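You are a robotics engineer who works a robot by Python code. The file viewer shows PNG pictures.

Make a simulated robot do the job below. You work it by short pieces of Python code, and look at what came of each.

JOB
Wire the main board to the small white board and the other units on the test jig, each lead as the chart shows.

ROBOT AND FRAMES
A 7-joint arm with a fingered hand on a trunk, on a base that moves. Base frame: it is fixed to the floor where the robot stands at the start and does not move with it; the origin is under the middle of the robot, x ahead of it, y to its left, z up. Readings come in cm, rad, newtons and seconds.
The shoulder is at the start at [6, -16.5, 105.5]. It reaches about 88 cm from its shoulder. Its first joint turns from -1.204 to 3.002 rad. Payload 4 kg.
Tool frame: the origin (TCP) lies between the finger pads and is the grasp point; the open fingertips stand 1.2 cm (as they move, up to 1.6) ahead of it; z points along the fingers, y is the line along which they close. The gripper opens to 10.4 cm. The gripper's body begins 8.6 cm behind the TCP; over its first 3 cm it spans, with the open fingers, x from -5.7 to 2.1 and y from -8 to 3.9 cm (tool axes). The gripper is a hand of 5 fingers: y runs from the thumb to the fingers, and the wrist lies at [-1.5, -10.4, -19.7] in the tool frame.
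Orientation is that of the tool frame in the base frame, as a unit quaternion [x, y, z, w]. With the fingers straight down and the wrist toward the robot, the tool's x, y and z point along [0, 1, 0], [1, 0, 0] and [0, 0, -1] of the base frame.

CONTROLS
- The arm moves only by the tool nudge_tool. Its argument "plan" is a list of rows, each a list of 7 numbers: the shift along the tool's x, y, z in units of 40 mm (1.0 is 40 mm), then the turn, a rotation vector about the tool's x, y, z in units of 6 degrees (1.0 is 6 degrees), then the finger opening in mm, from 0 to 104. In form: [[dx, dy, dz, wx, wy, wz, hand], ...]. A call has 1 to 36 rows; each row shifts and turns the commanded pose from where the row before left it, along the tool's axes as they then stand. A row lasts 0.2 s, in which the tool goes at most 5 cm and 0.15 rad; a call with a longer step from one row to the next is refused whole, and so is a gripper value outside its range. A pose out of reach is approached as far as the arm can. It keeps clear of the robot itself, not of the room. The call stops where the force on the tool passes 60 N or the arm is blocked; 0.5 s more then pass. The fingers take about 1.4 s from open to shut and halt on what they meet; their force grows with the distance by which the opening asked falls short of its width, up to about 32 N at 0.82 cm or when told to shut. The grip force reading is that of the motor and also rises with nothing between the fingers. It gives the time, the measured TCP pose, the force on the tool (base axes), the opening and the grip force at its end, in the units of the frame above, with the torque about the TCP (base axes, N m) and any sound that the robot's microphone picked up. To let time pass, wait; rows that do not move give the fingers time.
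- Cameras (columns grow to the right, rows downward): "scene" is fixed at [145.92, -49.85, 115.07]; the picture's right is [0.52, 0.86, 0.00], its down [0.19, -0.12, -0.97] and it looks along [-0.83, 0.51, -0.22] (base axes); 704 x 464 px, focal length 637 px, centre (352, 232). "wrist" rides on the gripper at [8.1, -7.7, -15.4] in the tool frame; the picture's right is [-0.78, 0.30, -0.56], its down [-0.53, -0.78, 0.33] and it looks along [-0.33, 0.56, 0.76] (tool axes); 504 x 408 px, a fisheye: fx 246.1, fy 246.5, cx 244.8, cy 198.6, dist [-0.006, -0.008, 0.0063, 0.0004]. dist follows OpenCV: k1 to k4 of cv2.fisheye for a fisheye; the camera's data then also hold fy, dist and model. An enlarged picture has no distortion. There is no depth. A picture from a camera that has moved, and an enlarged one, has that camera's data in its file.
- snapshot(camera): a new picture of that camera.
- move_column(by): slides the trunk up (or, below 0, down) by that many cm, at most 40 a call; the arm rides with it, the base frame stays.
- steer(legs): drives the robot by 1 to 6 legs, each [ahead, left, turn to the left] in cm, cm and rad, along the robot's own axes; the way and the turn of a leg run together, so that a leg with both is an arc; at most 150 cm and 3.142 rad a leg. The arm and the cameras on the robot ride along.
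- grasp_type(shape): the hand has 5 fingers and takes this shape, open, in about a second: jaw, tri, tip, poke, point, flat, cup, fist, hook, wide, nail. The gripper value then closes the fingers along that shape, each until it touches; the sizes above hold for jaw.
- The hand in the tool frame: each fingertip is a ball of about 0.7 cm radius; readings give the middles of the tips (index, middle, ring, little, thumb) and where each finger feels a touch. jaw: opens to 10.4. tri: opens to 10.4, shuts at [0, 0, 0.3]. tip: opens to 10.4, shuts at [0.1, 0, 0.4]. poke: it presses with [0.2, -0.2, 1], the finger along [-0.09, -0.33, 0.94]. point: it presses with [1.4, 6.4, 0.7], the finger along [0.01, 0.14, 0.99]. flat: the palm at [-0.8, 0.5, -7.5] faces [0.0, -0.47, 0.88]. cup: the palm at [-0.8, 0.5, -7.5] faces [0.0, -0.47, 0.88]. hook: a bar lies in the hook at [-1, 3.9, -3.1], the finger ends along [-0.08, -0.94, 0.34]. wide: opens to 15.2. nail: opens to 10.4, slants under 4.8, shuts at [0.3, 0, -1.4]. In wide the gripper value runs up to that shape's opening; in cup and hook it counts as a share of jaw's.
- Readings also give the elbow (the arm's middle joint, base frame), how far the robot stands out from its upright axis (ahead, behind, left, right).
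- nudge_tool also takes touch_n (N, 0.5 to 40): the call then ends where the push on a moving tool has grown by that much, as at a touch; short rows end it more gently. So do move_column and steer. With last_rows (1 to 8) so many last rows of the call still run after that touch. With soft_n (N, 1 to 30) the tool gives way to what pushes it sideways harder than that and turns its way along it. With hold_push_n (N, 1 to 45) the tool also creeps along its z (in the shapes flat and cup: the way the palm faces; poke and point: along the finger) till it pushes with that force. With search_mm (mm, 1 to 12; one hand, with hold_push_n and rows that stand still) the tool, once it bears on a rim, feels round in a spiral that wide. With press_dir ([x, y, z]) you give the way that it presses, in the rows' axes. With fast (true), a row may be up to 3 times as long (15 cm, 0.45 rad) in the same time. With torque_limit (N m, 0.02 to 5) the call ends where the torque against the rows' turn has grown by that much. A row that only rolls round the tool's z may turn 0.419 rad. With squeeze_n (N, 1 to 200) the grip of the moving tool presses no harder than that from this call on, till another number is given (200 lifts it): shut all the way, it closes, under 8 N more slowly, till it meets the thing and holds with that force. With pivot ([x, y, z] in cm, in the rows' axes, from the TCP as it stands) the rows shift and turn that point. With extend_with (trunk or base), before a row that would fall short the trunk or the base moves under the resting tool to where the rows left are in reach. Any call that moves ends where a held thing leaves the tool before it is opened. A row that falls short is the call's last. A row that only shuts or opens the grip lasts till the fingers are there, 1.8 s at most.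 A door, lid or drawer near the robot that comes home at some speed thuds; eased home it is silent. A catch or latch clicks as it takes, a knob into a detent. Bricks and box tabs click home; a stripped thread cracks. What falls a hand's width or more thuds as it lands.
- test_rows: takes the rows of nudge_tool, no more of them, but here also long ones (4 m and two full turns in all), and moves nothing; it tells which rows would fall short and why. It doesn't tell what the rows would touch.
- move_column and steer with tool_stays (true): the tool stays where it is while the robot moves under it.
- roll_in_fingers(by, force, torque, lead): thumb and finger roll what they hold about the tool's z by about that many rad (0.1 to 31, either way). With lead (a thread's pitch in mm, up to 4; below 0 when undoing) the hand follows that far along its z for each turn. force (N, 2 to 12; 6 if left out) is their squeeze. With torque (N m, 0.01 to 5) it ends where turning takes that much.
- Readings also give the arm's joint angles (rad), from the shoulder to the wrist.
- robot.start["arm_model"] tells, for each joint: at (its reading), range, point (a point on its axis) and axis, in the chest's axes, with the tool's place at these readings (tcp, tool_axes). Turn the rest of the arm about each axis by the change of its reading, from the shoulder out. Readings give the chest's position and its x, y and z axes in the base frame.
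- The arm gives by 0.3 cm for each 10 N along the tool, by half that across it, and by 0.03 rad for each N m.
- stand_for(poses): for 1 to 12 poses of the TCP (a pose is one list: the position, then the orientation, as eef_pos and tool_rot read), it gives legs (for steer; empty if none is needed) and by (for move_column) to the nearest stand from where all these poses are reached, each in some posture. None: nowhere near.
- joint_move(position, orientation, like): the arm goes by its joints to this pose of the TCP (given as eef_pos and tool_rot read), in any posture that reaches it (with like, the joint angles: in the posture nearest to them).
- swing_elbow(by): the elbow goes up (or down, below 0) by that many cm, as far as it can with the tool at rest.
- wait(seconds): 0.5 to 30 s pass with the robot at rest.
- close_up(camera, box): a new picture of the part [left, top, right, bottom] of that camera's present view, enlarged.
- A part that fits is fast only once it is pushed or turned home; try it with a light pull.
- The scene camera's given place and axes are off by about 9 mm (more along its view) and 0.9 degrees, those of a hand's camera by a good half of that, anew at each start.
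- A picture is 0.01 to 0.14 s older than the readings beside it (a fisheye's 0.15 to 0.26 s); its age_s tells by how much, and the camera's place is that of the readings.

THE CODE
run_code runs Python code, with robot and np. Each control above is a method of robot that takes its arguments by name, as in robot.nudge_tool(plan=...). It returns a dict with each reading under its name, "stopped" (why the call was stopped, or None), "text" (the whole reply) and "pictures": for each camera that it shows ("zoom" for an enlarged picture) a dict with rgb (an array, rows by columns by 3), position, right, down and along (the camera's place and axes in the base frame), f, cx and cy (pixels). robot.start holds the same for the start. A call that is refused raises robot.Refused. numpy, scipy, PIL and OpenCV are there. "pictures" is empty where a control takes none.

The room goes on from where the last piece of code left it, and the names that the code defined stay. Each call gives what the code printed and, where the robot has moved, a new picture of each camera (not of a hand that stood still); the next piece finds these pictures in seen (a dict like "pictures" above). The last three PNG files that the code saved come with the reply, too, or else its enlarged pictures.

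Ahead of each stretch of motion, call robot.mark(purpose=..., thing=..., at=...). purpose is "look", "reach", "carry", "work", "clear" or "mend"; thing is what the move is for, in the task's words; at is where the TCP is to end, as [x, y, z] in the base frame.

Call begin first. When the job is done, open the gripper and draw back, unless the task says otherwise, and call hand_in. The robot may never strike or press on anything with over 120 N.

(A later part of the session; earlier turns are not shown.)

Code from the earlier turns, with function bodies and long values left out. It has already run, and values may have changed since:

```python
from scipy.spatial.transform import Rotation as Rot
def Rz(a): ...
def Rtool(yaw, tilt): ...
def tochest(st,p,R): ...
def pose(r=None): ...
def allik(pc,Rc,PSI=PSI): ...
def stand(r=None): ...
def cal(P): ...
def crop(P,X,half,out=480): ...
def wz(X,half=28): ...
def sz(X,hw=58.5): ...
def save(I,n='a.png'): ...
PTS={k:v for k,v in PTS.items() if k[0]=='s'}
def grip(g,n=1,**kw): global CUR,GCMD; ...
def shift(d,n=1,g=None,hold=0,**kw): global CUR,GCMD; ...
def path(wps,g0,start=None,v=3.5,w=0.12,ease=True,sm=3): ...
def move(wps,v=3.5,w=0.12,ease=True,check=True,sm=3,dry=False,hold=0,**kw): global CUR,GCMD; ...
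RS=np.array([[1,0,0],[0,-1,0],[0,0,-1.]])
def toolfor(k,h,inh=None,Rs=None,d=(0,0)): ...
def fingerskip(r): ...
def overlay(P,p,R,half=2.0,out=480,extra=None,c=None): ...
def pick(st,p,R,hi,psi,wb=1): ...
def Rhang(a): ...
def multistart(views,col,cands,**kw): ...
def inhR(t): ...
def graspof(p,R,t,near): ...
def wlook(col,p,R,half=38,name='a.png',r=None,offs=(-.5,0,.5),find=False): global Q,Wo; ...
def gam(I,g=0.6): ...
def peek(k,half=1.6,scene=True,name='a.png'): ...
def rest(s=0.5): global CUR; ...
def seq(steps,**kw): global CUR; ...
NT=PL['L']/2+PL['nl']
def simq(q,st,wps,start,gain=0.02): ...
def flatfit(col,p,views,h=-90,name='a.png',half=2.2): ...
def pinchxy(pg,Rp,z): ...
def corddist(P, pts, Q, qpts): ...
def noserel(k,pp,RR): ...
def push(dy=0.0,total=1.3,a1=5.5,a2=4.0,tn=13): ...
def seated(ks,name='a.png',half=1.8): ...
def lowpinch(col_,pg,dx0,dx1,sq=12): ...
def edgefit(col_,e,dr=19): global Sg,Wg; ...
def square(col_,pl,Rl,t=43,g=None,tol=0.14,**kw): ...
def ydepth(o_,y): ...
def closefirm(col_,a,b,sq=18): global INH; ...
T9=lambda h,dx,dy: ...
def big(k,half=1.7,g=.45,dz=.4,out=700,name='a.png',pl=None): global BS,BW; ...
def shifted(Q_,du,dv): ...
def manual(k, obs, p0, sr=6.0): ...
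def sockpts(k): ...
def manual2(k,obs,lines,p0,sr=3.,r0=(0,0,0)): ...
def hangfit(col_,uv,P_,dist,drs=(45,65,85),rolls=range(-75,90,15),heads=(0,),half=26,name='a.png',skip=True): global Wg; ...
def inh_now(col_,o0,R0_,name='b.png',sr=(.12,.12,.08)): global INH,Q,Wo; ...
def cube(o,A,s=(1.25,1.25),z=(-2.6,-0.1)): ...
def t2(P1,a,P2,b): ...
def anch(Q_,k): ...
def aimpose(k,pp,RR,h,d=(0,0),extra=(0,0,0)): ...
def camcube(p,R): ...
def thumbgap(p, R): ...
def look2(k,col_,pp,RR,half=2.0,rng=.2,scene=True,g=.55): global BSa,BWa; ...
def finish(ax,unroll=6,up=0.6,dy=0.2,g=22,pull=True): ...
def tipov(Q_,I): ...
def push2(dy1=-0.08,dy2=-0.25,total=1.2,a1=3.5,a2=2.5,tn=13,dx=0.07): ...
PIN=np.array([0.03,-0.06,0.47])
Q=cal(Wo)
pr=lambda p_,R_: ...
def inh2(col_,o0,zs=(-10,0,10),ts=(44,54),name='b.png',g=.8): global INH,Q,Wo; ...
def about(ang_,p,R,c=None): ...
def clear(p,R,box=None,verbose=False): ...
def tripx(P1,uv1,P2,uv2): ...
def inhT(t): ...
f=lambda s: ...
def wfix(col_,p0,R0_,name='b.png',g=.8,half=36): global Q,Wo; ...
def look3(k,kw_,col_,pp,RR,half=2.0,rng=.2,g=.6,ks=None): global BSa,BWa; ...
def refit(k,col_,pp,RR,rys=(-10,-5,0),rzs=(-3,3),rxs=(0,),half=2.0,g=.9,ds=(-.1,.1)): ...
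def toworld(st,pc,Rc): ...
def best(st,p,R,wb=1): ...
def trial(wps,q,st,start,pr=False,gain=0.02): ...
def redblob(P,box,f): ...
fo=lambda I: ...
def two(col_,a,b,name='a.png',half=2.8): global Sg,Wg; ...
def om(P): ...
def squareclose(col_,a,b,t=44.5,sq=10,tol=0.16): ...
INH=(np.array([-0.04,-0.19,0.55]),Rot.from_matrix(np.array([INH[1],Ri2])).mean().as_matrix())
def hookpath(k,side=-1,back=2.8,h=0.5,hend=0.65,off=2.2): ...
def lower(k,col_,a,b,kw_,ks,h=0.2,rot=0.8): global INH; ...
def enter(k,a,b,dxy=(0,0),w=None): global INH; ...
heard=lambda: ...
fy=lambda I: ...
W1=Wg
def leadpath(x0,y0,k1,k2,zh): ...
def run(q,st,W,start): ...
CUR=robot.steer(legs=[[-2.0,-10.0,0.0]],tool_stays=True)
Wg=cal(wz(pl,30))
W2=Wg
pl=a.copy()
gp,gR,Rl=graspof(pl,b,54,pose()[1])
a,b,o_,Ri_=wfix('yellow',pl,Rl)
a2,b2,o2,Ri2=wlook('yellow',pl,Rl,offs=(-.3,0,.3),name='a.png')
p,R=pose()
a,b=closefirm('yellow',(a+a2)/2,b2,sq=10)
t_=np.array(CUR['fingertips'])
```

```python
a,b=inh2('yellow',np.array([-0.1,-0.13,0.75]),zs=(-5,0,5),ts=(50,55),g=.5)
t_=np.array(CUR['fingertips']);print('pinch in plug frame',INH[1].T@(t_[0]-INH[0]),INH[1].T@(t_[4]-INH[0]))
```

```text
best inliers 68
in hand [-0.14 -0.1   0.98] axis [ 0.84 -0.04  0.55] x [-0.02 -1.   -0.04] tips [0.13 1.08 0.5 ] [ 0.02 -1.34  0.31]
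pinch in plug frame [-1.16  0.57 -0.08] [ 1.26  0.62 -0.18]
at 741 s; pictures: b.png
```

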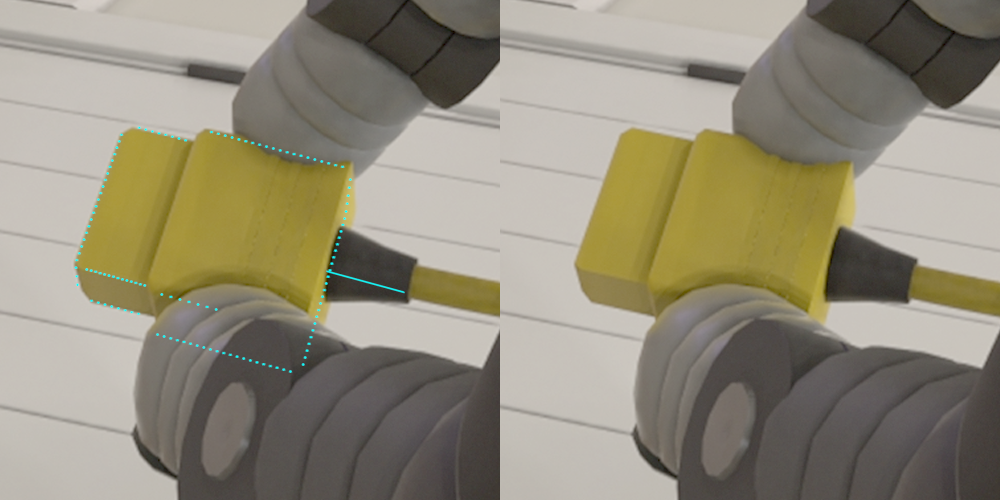

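```python
robot.mark(purpose='mend',thing='yellow lead, second plug (deeper grip)',at=[float(x) for x in pose()[0]])
grip(21)
p,R=pose();d=R@np.array([-0.27,-0.05,0.37]);print(clear(p+d,R));shift(d,n=2,hold=3,touch_n=3)
a2,b2,o2,Ri2=wlook('yellow',a,b,offs=(-.3,0,.3),name='b.png');err=Ri2.T@(o2-PIN);print('err',err)
```

```text
t 742.9 pos [79.73, -28.47, 65.87] rot [0.826, -0.403, -0.366, -0.147] F [0.3, -0.6, 0.3] T [0.04, 0.0, -0.02] gap 2.17 grip 0.0 stopped None
    ['mean force: [-0.07, -0.06, 0.16]', "joints allow a turn about the tool's z of: [6.283, -2.443]"]
[(np.float64(0.77), 'neck'), (np.float64(1.14), 'wrist'), (np.float64(3.48), 'litlow')]
t 744.1 pos [79.58, -27.98, 65.71] rot [0.826, -0.403, -0.366, -0.147] F [0.2, 0.2, -0.1] T [0.04, -0.03, 0.0] gap 2.15 grip 0.0 stopped None
    ['mean force: [0.05, 0.03, 0.15]', "joints allow a turn about the tool's z of: [6.283, -2.443]"]
best inliers 101
[ 79.32 -27.85  65.22] droop 82.0 head 42.4 roll -1.7 in tool [0.22 0.08 0.36] axes x [-0.05 -1.    0.02] z [ 0.81 -0.03  0.58]
err [-0.15  0.19  0.09]
at 744 s; pictures: scene, wrist, b.png
```

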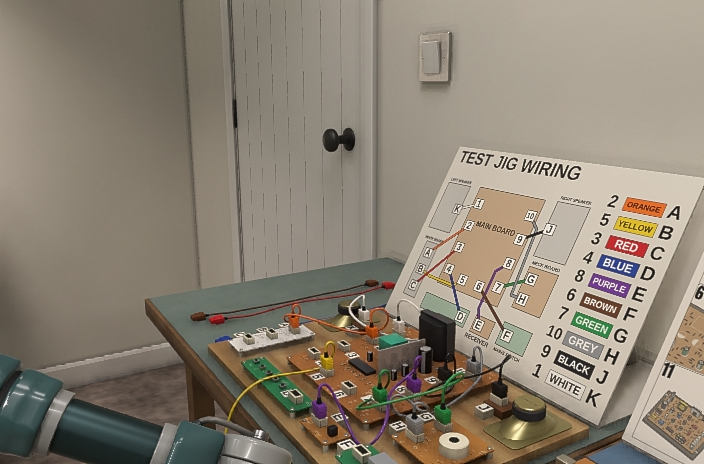

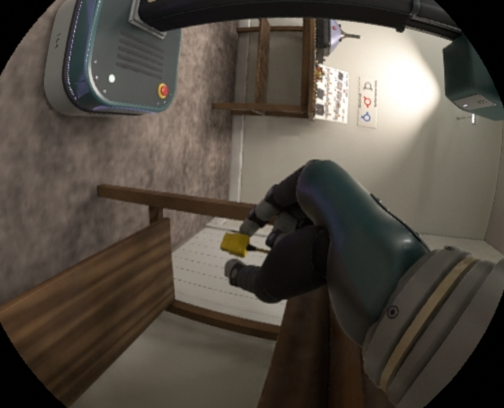

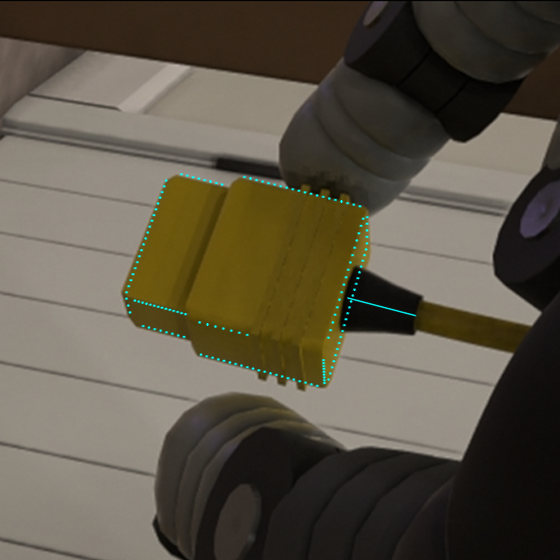

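```python
a,b=closefirm('yellow',a2,b2,sq=10)
a,b=inh2('yellow',INH[0],zs=(-5,0,5),ts=(52,56),g=.5)
t_=np.array(CUR['fingertips']);print('pinch in plug frame',INH[1].T@(t_[0]-INH[0]),INH[1].T@(t_[4]-INH[0]))
```

```text
t 745.2 pos [79.58, -27.99, 65.71] rot [0.826, -0.403, -0.366, -0.147] F [-0.8, 0.8, -0.4] T [0.04, 0.02, 0.0] gap 1.16 grip 7.3 stopped None
    ['mean force: [0.11, 0.07, 0.12]', 'touch: [[0.09, 0.82, 0.38], -, -, -, [0.09, -0.82, 0.24]]', "joints allow a turn about the tool's z of: [6.283, -2.443]"]
t 746.0 pos [79.58, -27.98, 65.72] rot [0.826, -0.403, -0.366, -0.147] F [0.4, -0.6, 0.5] T [0.01, 0.01, 0.01] gap 1.12 grip 10.1 stopped None
    ['mean force: [0.0, 0.3, 0.25]', 'touch: [[0.13, 0.71, 0.39], -, -, -, [0.04, -0.77, 0.27]]', "joints allow a turn about the tool's z of: [6.283, -2.443]"]
tips [0.12 1.2  0.48] [-0.02 -1.33  0.32]
best inliers 82
[ 79.53 -27.79  65.25] droop 83.9 head 39.9 roll -0.3 in tool [ 0.25 -0.12  0.28] axes x [-0.04 -1.   -0.03] z [ 0.79 -0.05  0.61]
best inliers 86
in hand [ 0.22 -0.08  0.36] axis [ 0.79 -0.05  0.61] x [-0.05 -1.   -0.02] tips [0.12 1.2  0.48] [-0.02 -1.33  0.32]
pinch in plug frame [-1.27 -0.17 -0.07] [ 1.26 -0.1  -0.15]
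at 746 s; pictures: scene, wrist, a.png, b.png
```

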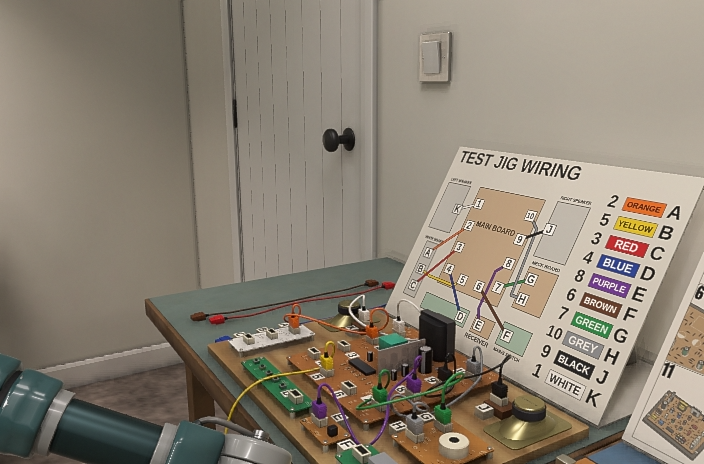

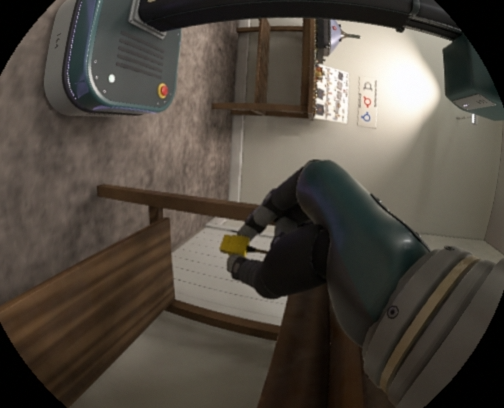

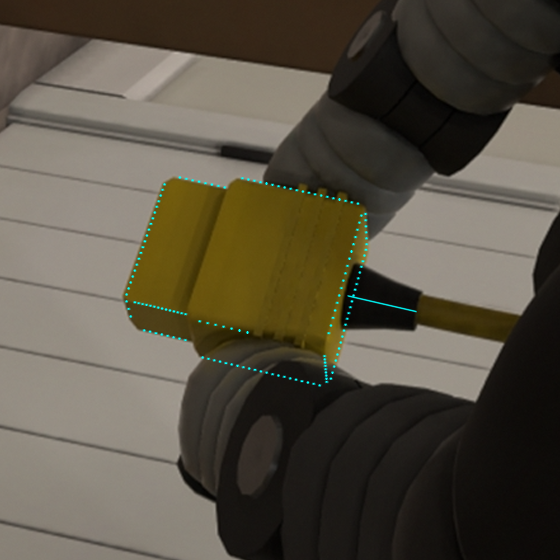

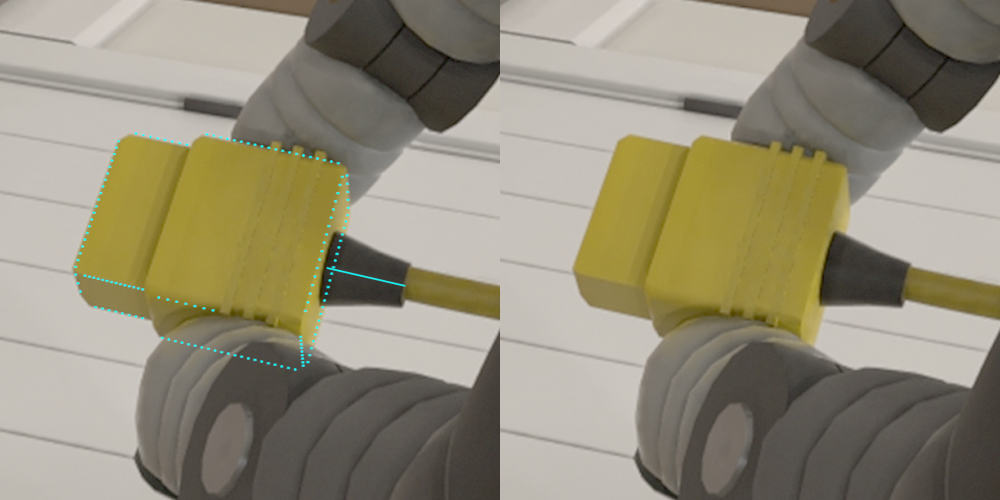

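```python
p,R=pose();pS,RS2=toolfor('B',1.3,d=(0,0));print(pS,clear(pS,RS2),clear(*toolfor('B',-0.7)))
wps=[(p+[0.3,-1.6,2],R,0),([79.3,-31,77],Rtool(207,51),0),([76.5,-30,85.5],Rtool(192,51),0),([71,-25,88],Rtool(182,52),0),(pS+[0,-2,2.5],RS2,0),(pS,RS2,0)]
trial(wps,CUR['joint angles'],stand(),pose())
print(min(clear(x[0],x[1])[0] for x in path(wps,20,v=1)[2:]))
robot.mark(purpose='carry',thing='yellow lead, second plug, to socket B',at=[float(x) for x in pS])
move(wps,v=2.2,sm=3,hold=3)
print(CUR['joint angles'],CUR['fingertips'][0],CUR['fingertips'][4])
p,R=pose();pp,RR=p+R@INH[0],R@INH[1]
a,b=look3('B','C','yellow',pp,RR,ks='B',half=2.4)
```

```text
[ 67.53 -15.63  84.11] [(np.float64(3.07), 'idxdip'), (np.float64(3.09), 'thumbip'), (np.float64(3.87), 'thumbmcp')] [(np.float64(1.42), 'idxdip'), (np.float64(1.46), 'thumbip'), (np.float64(1.87), 'thumbmcp')]
[-0.27  0.68  0.14  1.98 -1.7   0.85  1.19] margin 0.35 step 0.17 minq6 0.85
(np.float64(1.86), 'neck')
t 751.0 pos [67.53, -15.53, 84.0] rot [-0.624, 0.645, 0.325, 0.297] F [-0.7, -0.5, 1.1] T [-0.03, 0.0, -0.01] gap 1.12 grip 10.0 stopped None
    ['mean force: [-0.27, -0.18, -0.28]', 'touch: [[0.11, 0.81, 0.42], -, -, -, [-0.01, -0.85, 0.35]]', "joints allow a turn about the tool's z of: [1.396, -2.618]"]
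[-0.239, 0.576, 0.204, 1.981, -1.754, 0.97, 1.169] [0.12, 1.2, 0.48] [-0.02, -1.33, 0.32]
  wrist anchor [-0.01 -0.01] [ 9 10  0 10 10 10 10]
  scene anchor [-0. -0.] [10 10  0 10 10 10 10]
best inliers 117
nose [-0.03  0.11  1.2 ] [-2.5 -1.8 -2.6]
at 751 s; pictures: scene, wrist, a.png
```

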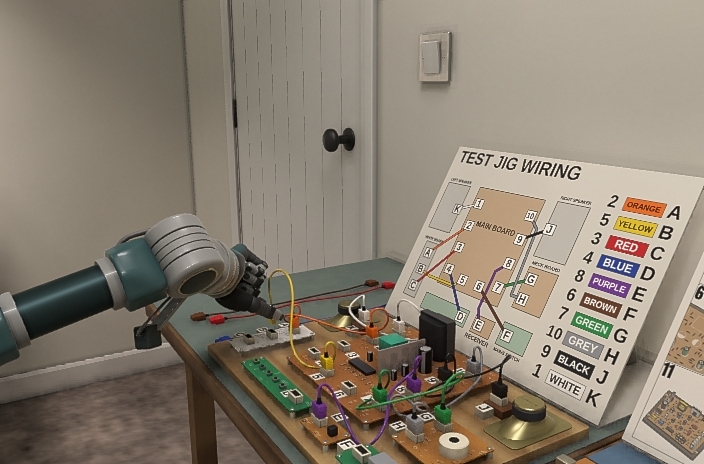

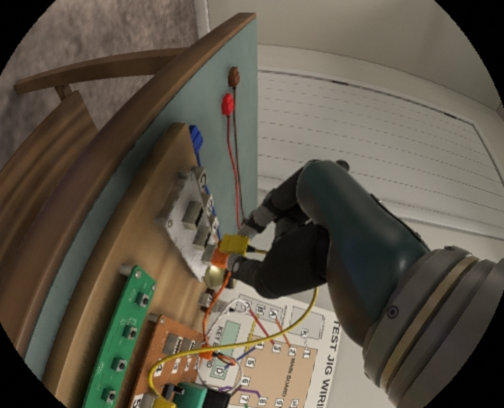

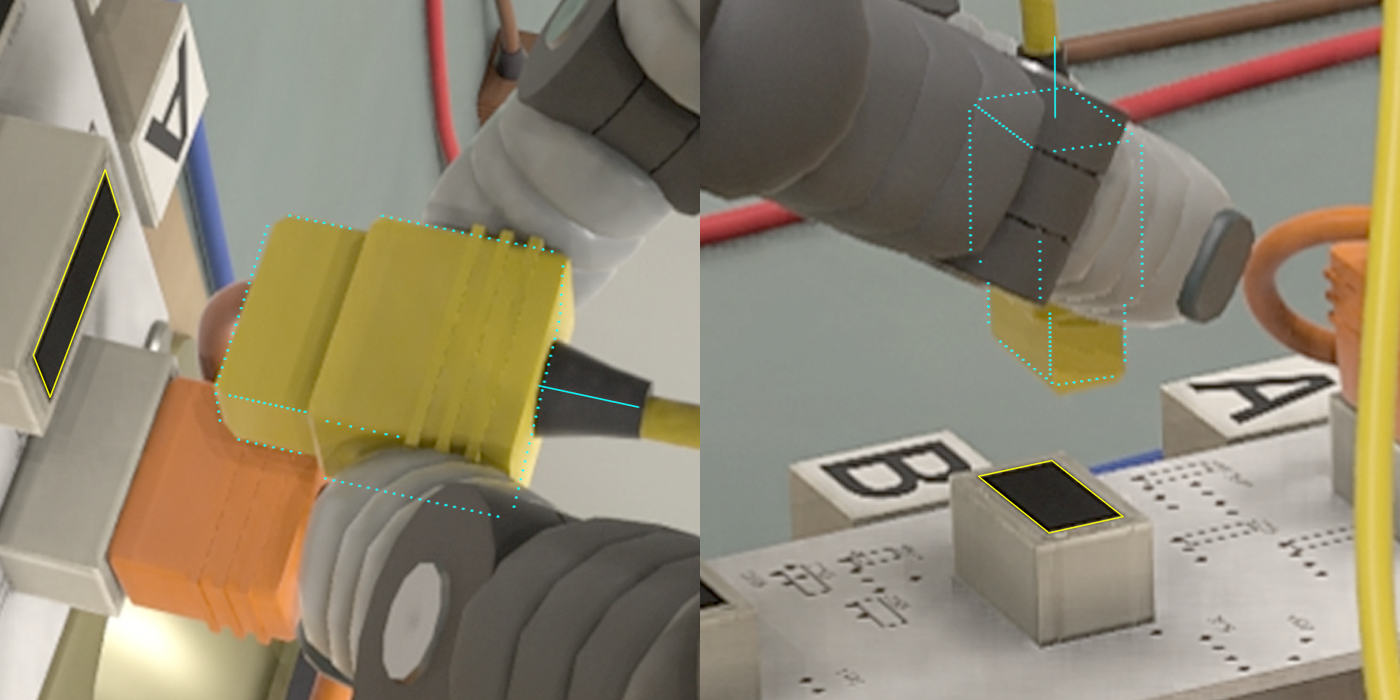

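```python
robot.mark(purpose='work',thing='yellow plug into socket B',at=[67.55,-15.7,82.1])
a,b=lower('B','yellow',a,b,'C','B',h=0.25,rot=0.6)
```

```text
t 752.8 pos [67.57, -15.76, 83.35] rot [-0.62, 0.64, 0.35, 0.29] F [0.0, -0.1, 0.1] T [-0.02, 0.01, -0.02] gap 1.12 grip 9.8 stopped None
    ['mean force: [-0.1, 0.21, -0.04]', 'touch: [[0.06, 0.74, 0.4], -, -, -, [0.01, -0.76, 0.34]]', "joints allow a turn about the tool's z of: [1.571, -2.443]"]
expected [-0.07 -0.06  0.55]
  wrist anchor [-0.05  0.09] [10 10  0 10 10 10 10]
  scene anchor [-0.  0.] [10 10  0 10 10  6  6]
best inliers 110
nose [-0.06  0.    0.28] [ 0.7  1.5 -0.9]
at 753 s; pictures: scene, wrist, a.png
```

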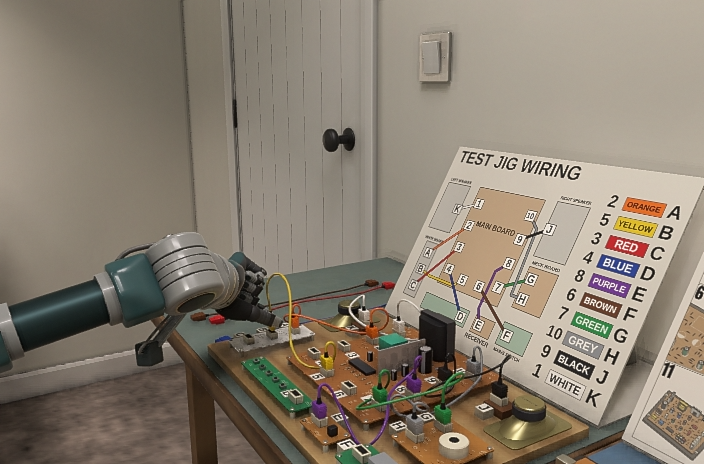

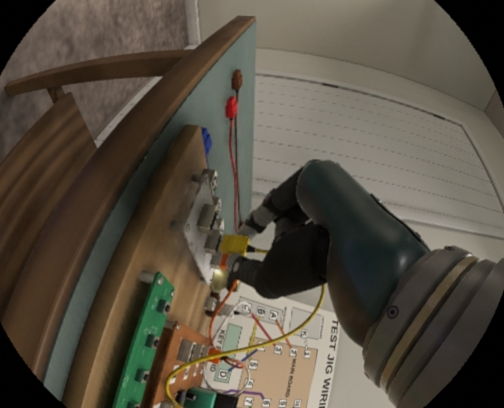

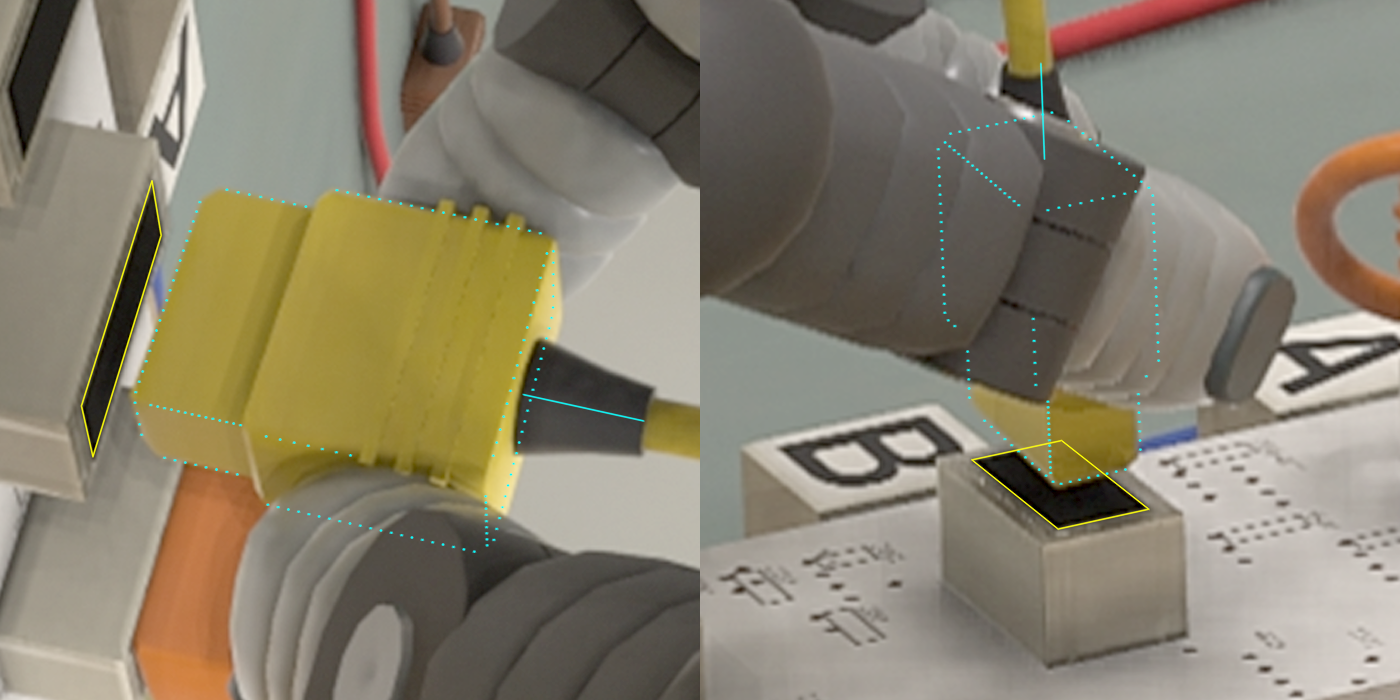

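```python
p,R=pose();INH=(R.T@(a-p),R.T@b)
seq([([0.03,0,-0.15],np.array([-0.7,0,0.5]),1),([0,0,-0.6],None,6),([0,0,0],None,2)],touch_n=3.5)
if CUR['stopped']:rest()
p,R=pose();pp,RR=p+R@INH[0],R@INH[1];print(noserel('B',pp,RR),CUR['fingertips'][0],CUR['fingertips'][4],clear(p,R))
peek('B',half=1.8)
```

```text
t 754.9 pos [67.77, -15.57, 82.68] rot [-0.624, 0.64, 0.346, 0.286] F [-0.4, 0.6, 0.7] T [0.02, -0.05, 0.0] gap 1.12 grip 10.5 stopped stopped in row 8: the force on the tool changed by as much as was asked; the commanded pose now lies on the row's line, as far along as the tool got
    ['touch: [[0.01, 0.81, 0.42], -, -, -, [0.06, -0.77, 0.28]]', "joints allow a turn about the tool's z of: [1.571, -2.443]", "stopped in row 8: the force on the tool changed by as much as was asked; the commanded pose now lies on the row's line, as far along as the tool got"]
t 755.4 pos [67.78, -15.57, 82.69] rot [-0.624, 0.64, 0.346, 0.286] F [-0.3, 0.7, 1.4] T [0.01, -0.02, 0.03] gap 1.12 grip 10.2 stopped None
    ['mean force: [-0.56, 0.45, 1.32]', 'touch: [[0.0, 0.85, 0.38], -, -, -, [0.05, -0.8, 0.27]]']
[ 0.15  0.17 -0.38] [0.12, 1.2, 0.48] [0.11, -1.27, 0.31] [(np.float64(1.77), 'idxdip'), (np.float64(1.96), 'thumbip'), (np.float64(2.24), 'thumbmcp')]
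at 755 s; pictures: scene, wrist, a.png
```

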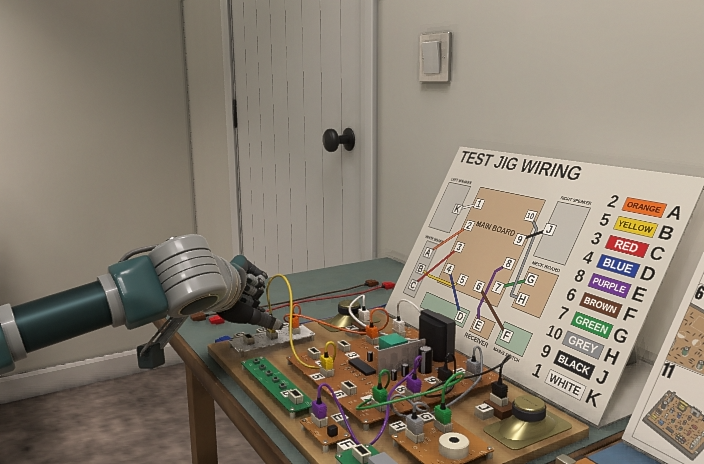

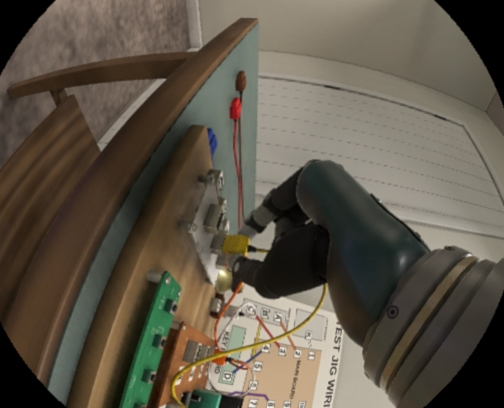

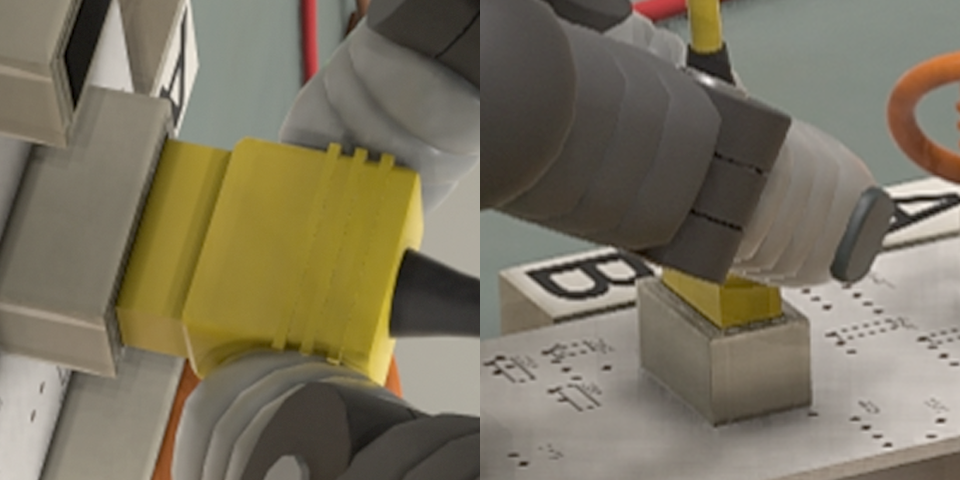

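```python
grip(0,squeeze_n=12)
ax=push2(dy1=-0.13,dy2=-0.22,total=1.15,a1=3.5,a2=1.5,dx=0.0)
print(heard(),clear(*pose()))
peek('B',half=1.8)
```

```text
t 755.9 pos [67.8, -15.58, 82.71] rot [-0.624, 0.64, 0.346, 0.286] F [0.2, 0.1, 1.9] T [0.03, 0.01, 0.01] gap 0.97 grip 12.2 stopped None
    ['mean force: [-0.03, 0.15, 1.07]', 'touch: [[0.11, 0.88, 0.35], -, -, -, [-0.01, -0.79, 0.24]]', "joints allow a turn about the tool's z of: [1.571, -2.443]"]
t 758.5 pos [67.68, -16.03, 82.11] rot [-0.596, 0.661, 0.37, 0.267] F [-1.3, 1.6, 11.1] T [0.01, 0.01, -0.04] gap 0.99 grip 12.6 stopped None
    ['mean force: [-0.12, 1.87, 11.37]', 'touch: [[0.04, 0.85, 0.46], -, -, -, [-0.38, -0.7, 0.33]]', "joints allow a turn about the tool's z of: [1.745, -2.443]"]
tips [0.01 1.29 0.4 ] [-0.52 -1.25  0.15]
[] [(np.float64(1.14), 'thumbip'), (np.float64(1.25), 'thumbmcp'), (np.float64(1.56), 'idxdip')]
at 759 s; pictures: scene, wrist, a.png
```

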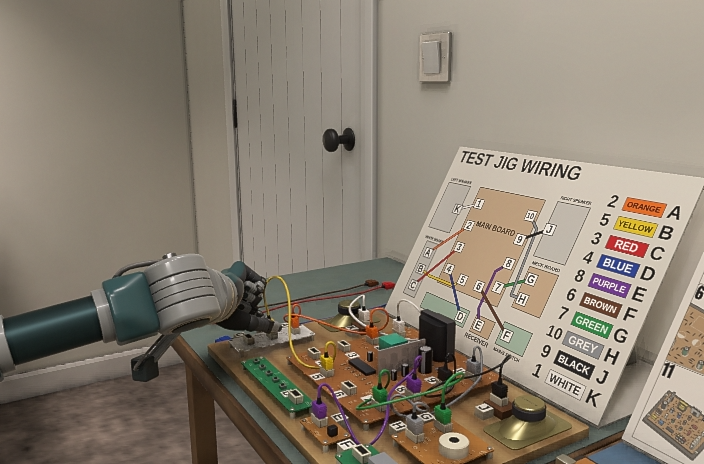

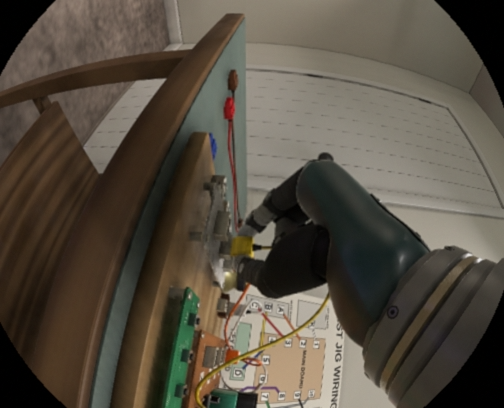

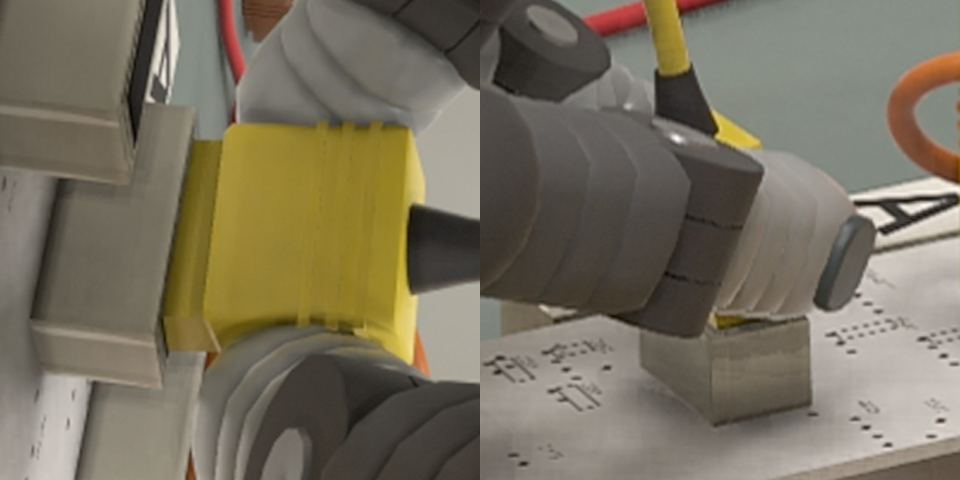

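```python
pp=PTS['sB']+[-0.1,-0.1,NT-0.4];Rs=RS if b[0,0]>0 else RS@Rz(np.pi)
a1,b1=look3('B','C','yellow',pp,Rot.from_rotvec(np.radians([5,-7,0])).as_matrix()@Rs,ks='C',half=1.8)
a1,b1=refit('B','yellow',a1,Rs,rys=(-12,-7,-2),rzs=(-3,3),rxs=(0,6,12),half=1.8,g=.7)
```

```text
wrist anchor [0.14 0.09] [10 10  0 10 10 10 10]
  scene anchor [-0. -0.] [10 10  0 10 10 10 10]
best inliers 52
nose [ 0.12 -0.14 -0.36] [ 0.6 -7.4 -1.6]
best inliers 69
nose [ 0.05  0.   -0.39] [ 3.9 -4.8 -1.5]
at 759 s; pictures: a.png
```

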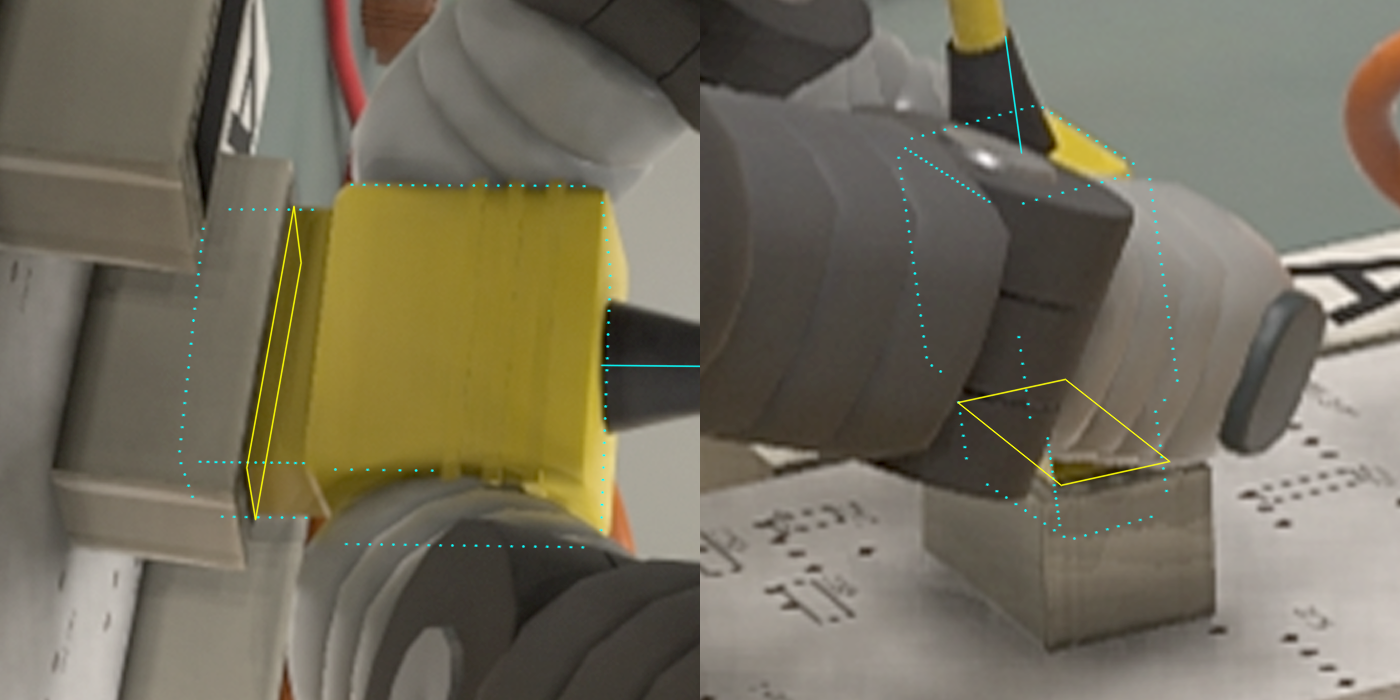

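```python
seq([([0.17,0.22,-0.05],ax*1.5,4),([0.03,0.03,-0.15],None,2),([0,0,0],None,3)],piv=np.array([0,0.15,-0.4]),touch_n=5)
print(heard());t=np.array(CUR['fingertips']);print('tips',t[0],t[4])
peek('B',half=1.8)
```

```text
t 760.5 pos [67.85, -15.89, 81.89] rot [-0.591, 0.666, 0.375, 0.259] F [-1.5, -0.1, 8.5] T [-0.04, 0.02, -0.04] gap 1.0 grip 11.7 stopped None
    ['mean force: [-2.07, 0.5, 8.76]', 'touch: [[-0.06, 0.86, 0.39], -, -, -, [-0.4, -0.65, 0.23]]', "joints allow a turn about the tool's z of: [1.745, -2.618]", 'heard: snap']
['heard: snap']
tips [0.01 1.29 0.4 ] [-0.4  -1.08  0.13]
at 761 s; pictures: scene, wrist, a.png
```

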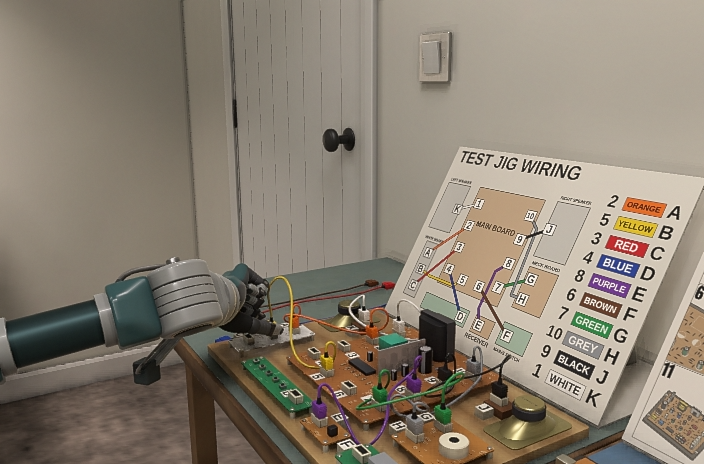

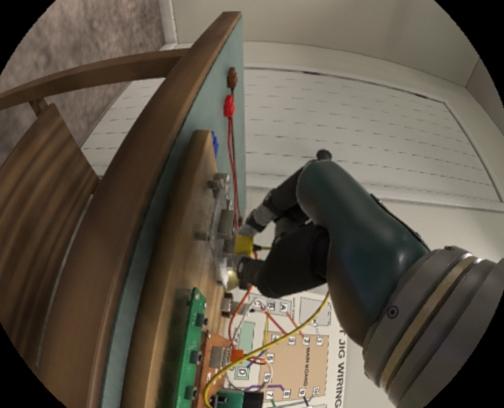

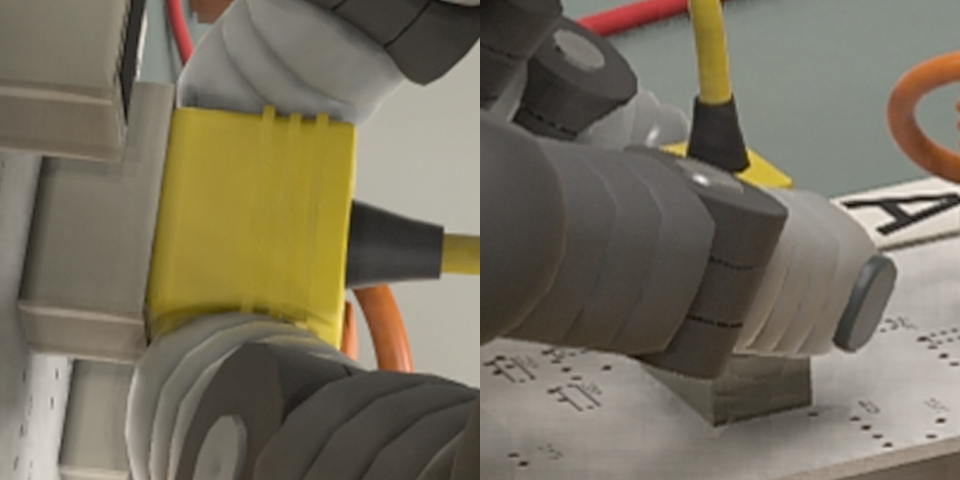

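```python
finish(ax,unroll=6,up=0.65,dy=0.1,g=20)
pr_=np.array([52.6,-18.2,78.43]);Sr=cal(sz(pr_))
save(gam(crop(Sr,pr_+[-1,-1,0],5,700)['rgb'],.7),'b.png')
```

```text
t 762.0 pos [67.83, -15.72, 81.92] rot [-0.621, 0.642, 0.35, 0.282] F [-2.8, -2.0, 2.0] T [0.0, 0.04, 0.03] gap 0.99 grip 12.4 stopped None
    ['mean force: [-2.57, -1.14, 1.43]', 'touch: [[0.03, 0.98, 0.42], -, -, -, [-0.19, -0.72, 0.3]]', "joints allow a turn about the tool's z of: [1.745, -2.443]"]
t 762.9 pos [67.81, -15.75, 81.96] rot [-0.621, 0.643, 0.35, 0.281] F [-2.1, -1.8, -1.6] T [-0.02, 0.06, -0.01] gap 0.94 grip 11.7 stopped None
    ['mean force: [-2.4, -1.45, -1.69]', 'touch: [[0.0, 0.94, 0.45], -, -, -, [-0.1, -0.68, 0.3]]', "joints allow a turn about the tool's z of: [1.745, -2.443]"]
pull [-2.4, -1.45, -1.69]
t 764.4 pos [67.94, -15.62, 82.05] rot [-0.62, 0.642, 0.35, 0.284] F [-0.5, 0.1, -0.3] T [-0.02, -0.04, -0.01] gap 2.0 grip 0.1 stopped None
    ['mean force: [-0.86, -0.66, -0.67]', "joints allow a turn about the tool's z of: [1.745, -2.443]"]
at 764 s; pictures: scene, wrist, b.png
```

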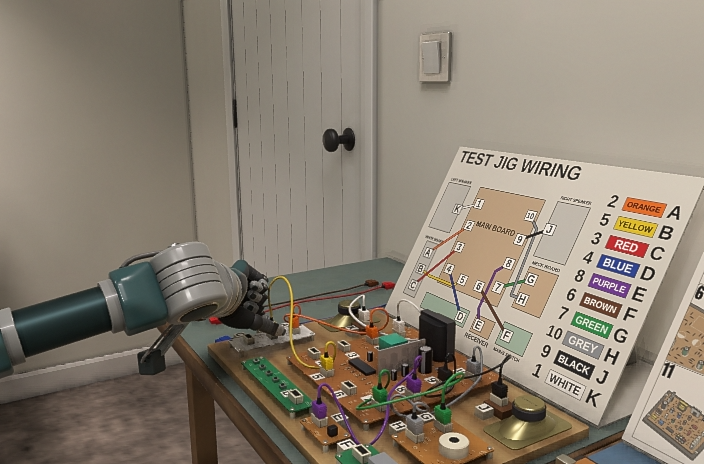

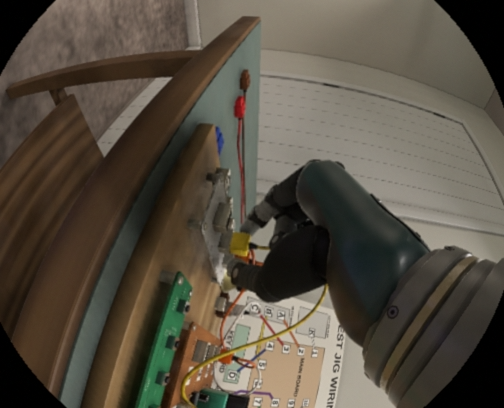

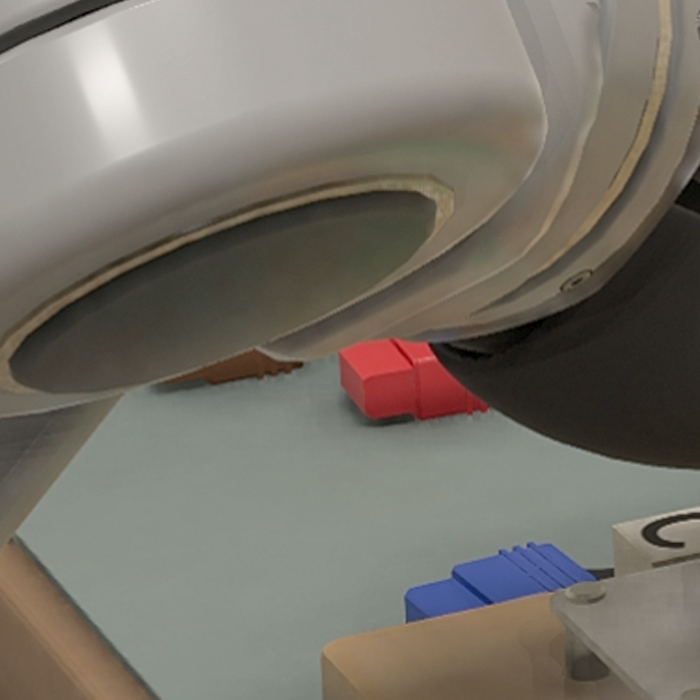

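```python
Wr=cal(wz(pr_,26))
ar,br=flatfit('red',pr_,[Wr,Sr],half=3)
Rp=Rtool(180,-37);hov=pinchxy(ar,Rp,81.3);p,R=pose()
def redseq(x0,xs,k):
    return [([x0,-27.3,78],Rtool(182,-25),0),([x0,-23,90],Rtool(180,-20),0),([x0,-15,100],Rtool(180,-12),0),([x0,-8,106],Rtool(180,-5),0),([x0,-5,112],Rtool(180,6),0),
     ([x0+(xs-x0)*.2,-16,113],Rtool(180,15),0),([x0+(xs-x0)*.6,-29,112],Rtool(180,28),0),([xs-1,-33.5,107],Rtool(180,40),0),([xs,-33.5,100],Rtool(180,45),0),([xs,-21,91],Rtool(180,45),0),(*toolfor(k,-.6,inh=(PIN,inhR(45))),0)]
for dz in (0,8,14):
    st=list(stand());st[3]+=dz;p1=p-R[:,2]*3+[0,-1,1.5]
    q1=simq(CUR['joint angles'],stand(),[(p1,R,0)],pose())[0]
    wps=[([60,-25,92+dz*.4],Rtool(180,20),22),([54,-21,89],Rtool(180,-25),22),(hov+[0,0,2],Rp,22),(hov,Rp,22)]
    qe,t=run(q1,st,wps,(p1+[0,0,dz],R));print(dz,qe.round(2),t)
    qe,t=run(qe,st,redseq(53.5,74.2,'3'),(hov,Rp));print('    ',qe.round(2),t)
```

```text
best inliers 96
red [ 52.6  -18.12  78.45] droop -0.1 head -4.6 roll 0.1
0 [ 0.76  0.45 -0.76  1.15 -1.5   1.77  2.28] ok  m0.21(j4) st0.23 q6min0.97 q2max0.87
     [ 1.15  1.32 -1.76  1.58 -0.28  0.42  0.41] ok  m0.05(j4) st0.27 q6min0.36 q2max2.27
8 [ 0.71  0.34 -0.73  0.88 -1.64  1.72  2.06] ok  m0.26(j4) st0.22 q6min0.97 q2max0.80
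     [ 1.17  1.15 -2.03  1.38  0.32  0.47 -0.16] ok  m0.03(j4) st0.31 q6min0.28 q2max2.17
14 [ 0.75  0.22 -0.72  0.54 -1.73  1.66  1.83] ok  m0.32(j4) st0.28 q6min0.97 q2max0.74
     [ 1.11  0.99 -2.17  1.17  0.64  0.59 -0.41] ok  m-0.11(j3) st0.42 q6min0.27 q2max2.05
at 764 s; pictures: a.png
```

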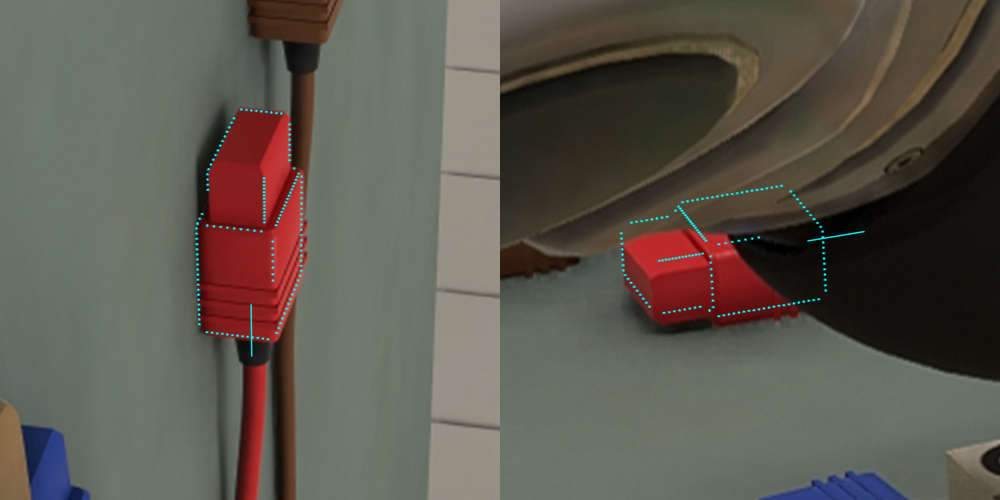

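```python
S_=cal(robot.snapshot(camera='scene')['pictures']['scene']);W_=cal(robot.snapshot(camera='wrist')['pictures']['wrist'])
sp_=[(268,290),(270,280),(279,275),(289,281),(293,300),(291,325),(291,345),(296,359),(305,365),(316,366)]
wp_=[(327,284),(320,303),(305,320),(285,332),(260,342),(235,350),(210,361),(190,376),(183,392),(190,405)]
print(corddist(S_,sp_,W_,wp_).round(1))
```

```text
[[ 71.2 -17.3  88.4   0.1]
 [ 69.9 -16.5  89.3   6.8]
 [ 69.4 -14.9  89.7   4.9]
 [ 71.  -14.2  89.1   0.1]
 [ 73.3 -14.7  87.2   0.1]
 [ 75.1 -16.   84.6   0.3]
 [ 76.6 -16.8  82.5   0.3]
 [ 78.1 -16.8  81.2   0.3]
 [ 80.3 -16.6  81.2   0.1]
 [ 80.4 -15.2  80.7   0. ]]
at 764 s; pictures: none, as the robot has not moved
```

```python
def hangR(head,lean=6):
    R=np.array([[1,0,0],[0,-1,0],[0,0,-1.]]).T
    return Rot.from_rotvec([-np.radians(lean),0,0]).as_matrix()@Rz(np.radians(head))@R
print(hangR(35).T.round(2))
for nm,pl_,hd in (('left',(65.7,-28.1,61.5),36),('right',(69.5,-28.1,61.5),-36)):
  for t in (50,54):
    gp,gR,Rl=graspof(np.array(pl_),hangR(hd),t,Rtool(180+hd,45));print(nm,t,clear(gp,gR))
    for zc in (127.7,119.8,112):
        st=list(stand());st[3]=zc;r=allik(*tochest(st,gp,gR),PSI=np.radians([20.,40,60,80]))
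        if r is None:print('   ',zc,'far');continue
        print('   ',zc,[ (ps_,pick(st,gp,gR,False,ps_)[0][[3,4,5]].round(2).tolist()) for ps_ in (20,40,60,80)])
```

```text
[[ 0.82  0.57 -0.06]
 [ 0.57 -0.81  0.09]
 [ 0.   -0.1  -0.99]]
left 50 [(np.float64(1.77), 'wrist'), (np.float64(2.13), 'neck'), (np.float64(5.98), 'litback')]
    127.7 [(20, [0.88, -2.04, 1.6]), (40, [0.88, -1.73, 1.45]), (60, [0.88, -1.42, 1.3]), (80, [0.88, -1.08, 1.15])]
    119.8 [(20, [1.3, -2.0, 1.75]), (40, [1.3, -1.72, 1.54]), (60, [1.3, -1.45, 1.32]), (80, [1.3, -1.15, 1.11])]
    112 [(20, [1.6, -1.93, 1.86]), (40, [1.6, -1.68, 1.61]), (60, [1.6, -1.44, 1.36]), (80, [1.6, -1.18, 1.11])]
left 54 [(np.float64(2.64), 'wrist'), (np.float64(2.96), 'neck'), (np.float64(6.25), 'litback')]
    127.7 [(20, [0.83, -2.01, 1.6]), (40, [0.83, -1.69, 1.47]), (60, [0.83, -1.37, 1.32]), (80, [0.83, -1.03, 1.19])]
    119.8 [(20, [1.27, -1.96, 1.75]), (40, [1.27, -1.68, 1.54]), (60, [1.27, -1.4, 1.33]), (80, [1.27, -1.1, 1.13])]
    112 [(20, [1.57, -1.89, 1.86]), (40, [1.57, -1.64, 1.61]), (60, [1.57, -1.4, 1.35]), (80, [1.57, -1.13, 1.11])]
right 50 [(np.float64(3.63), 'litmcp'), (np.float64(5.15), 'litback'), (np.float64(5.71), 'litpip')]
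    127.7 [(20, [1.42, -1.82, 0.41]), (40, [1.42, -1.7, 0.18]), (60, [1.42, 1.7, 0.06]), (80, [1.42, 1.75, 0.29])]
    119.8 [(20, [1.76, -2.21, 0.52]), (40, [1.76, -2.43, 0.31]), (60, [1.76, 3.04, 0.21]), (80, [1.76, 2.35, 0.35])]
    112 [(20, [2.04, -2.41, 0.68]), (40, [2.04, -2.62, 0.49]), (60, [2.04, -3.08, 0.4]), (80, [2.04, 2.71, 0.46])]
right 54 [(np.float64(4.11), 'litmcp'), (np.float64(5.21), 'litback'), (np.float64(5.78), 'litpip')]
    127.7 [(20, [1.39, -1.6, 0.37]), (40, [1.39, -1.17, 0.15]), (60, [1.39, 1.07, 0.13]), (80, [1.39, 1.57, 0.35])]
    119.8 [(20, [1.74, -2.09, 0.45]), (40, [1.74, -2.35, 0.22]), (60, [1.74, 2.64, 0.17]), (80, [1.74, 2.12, 0.37])]
    112 [(20, [2.03, -2.36, 0.59]), (40, [2.03, -2.64, 0.4]), (60, [2.03, 3.02, 0.34]), (80, [2.03, 2.51, 0.46])]
at 764 s; pictures: none, as the robot has not moved
```

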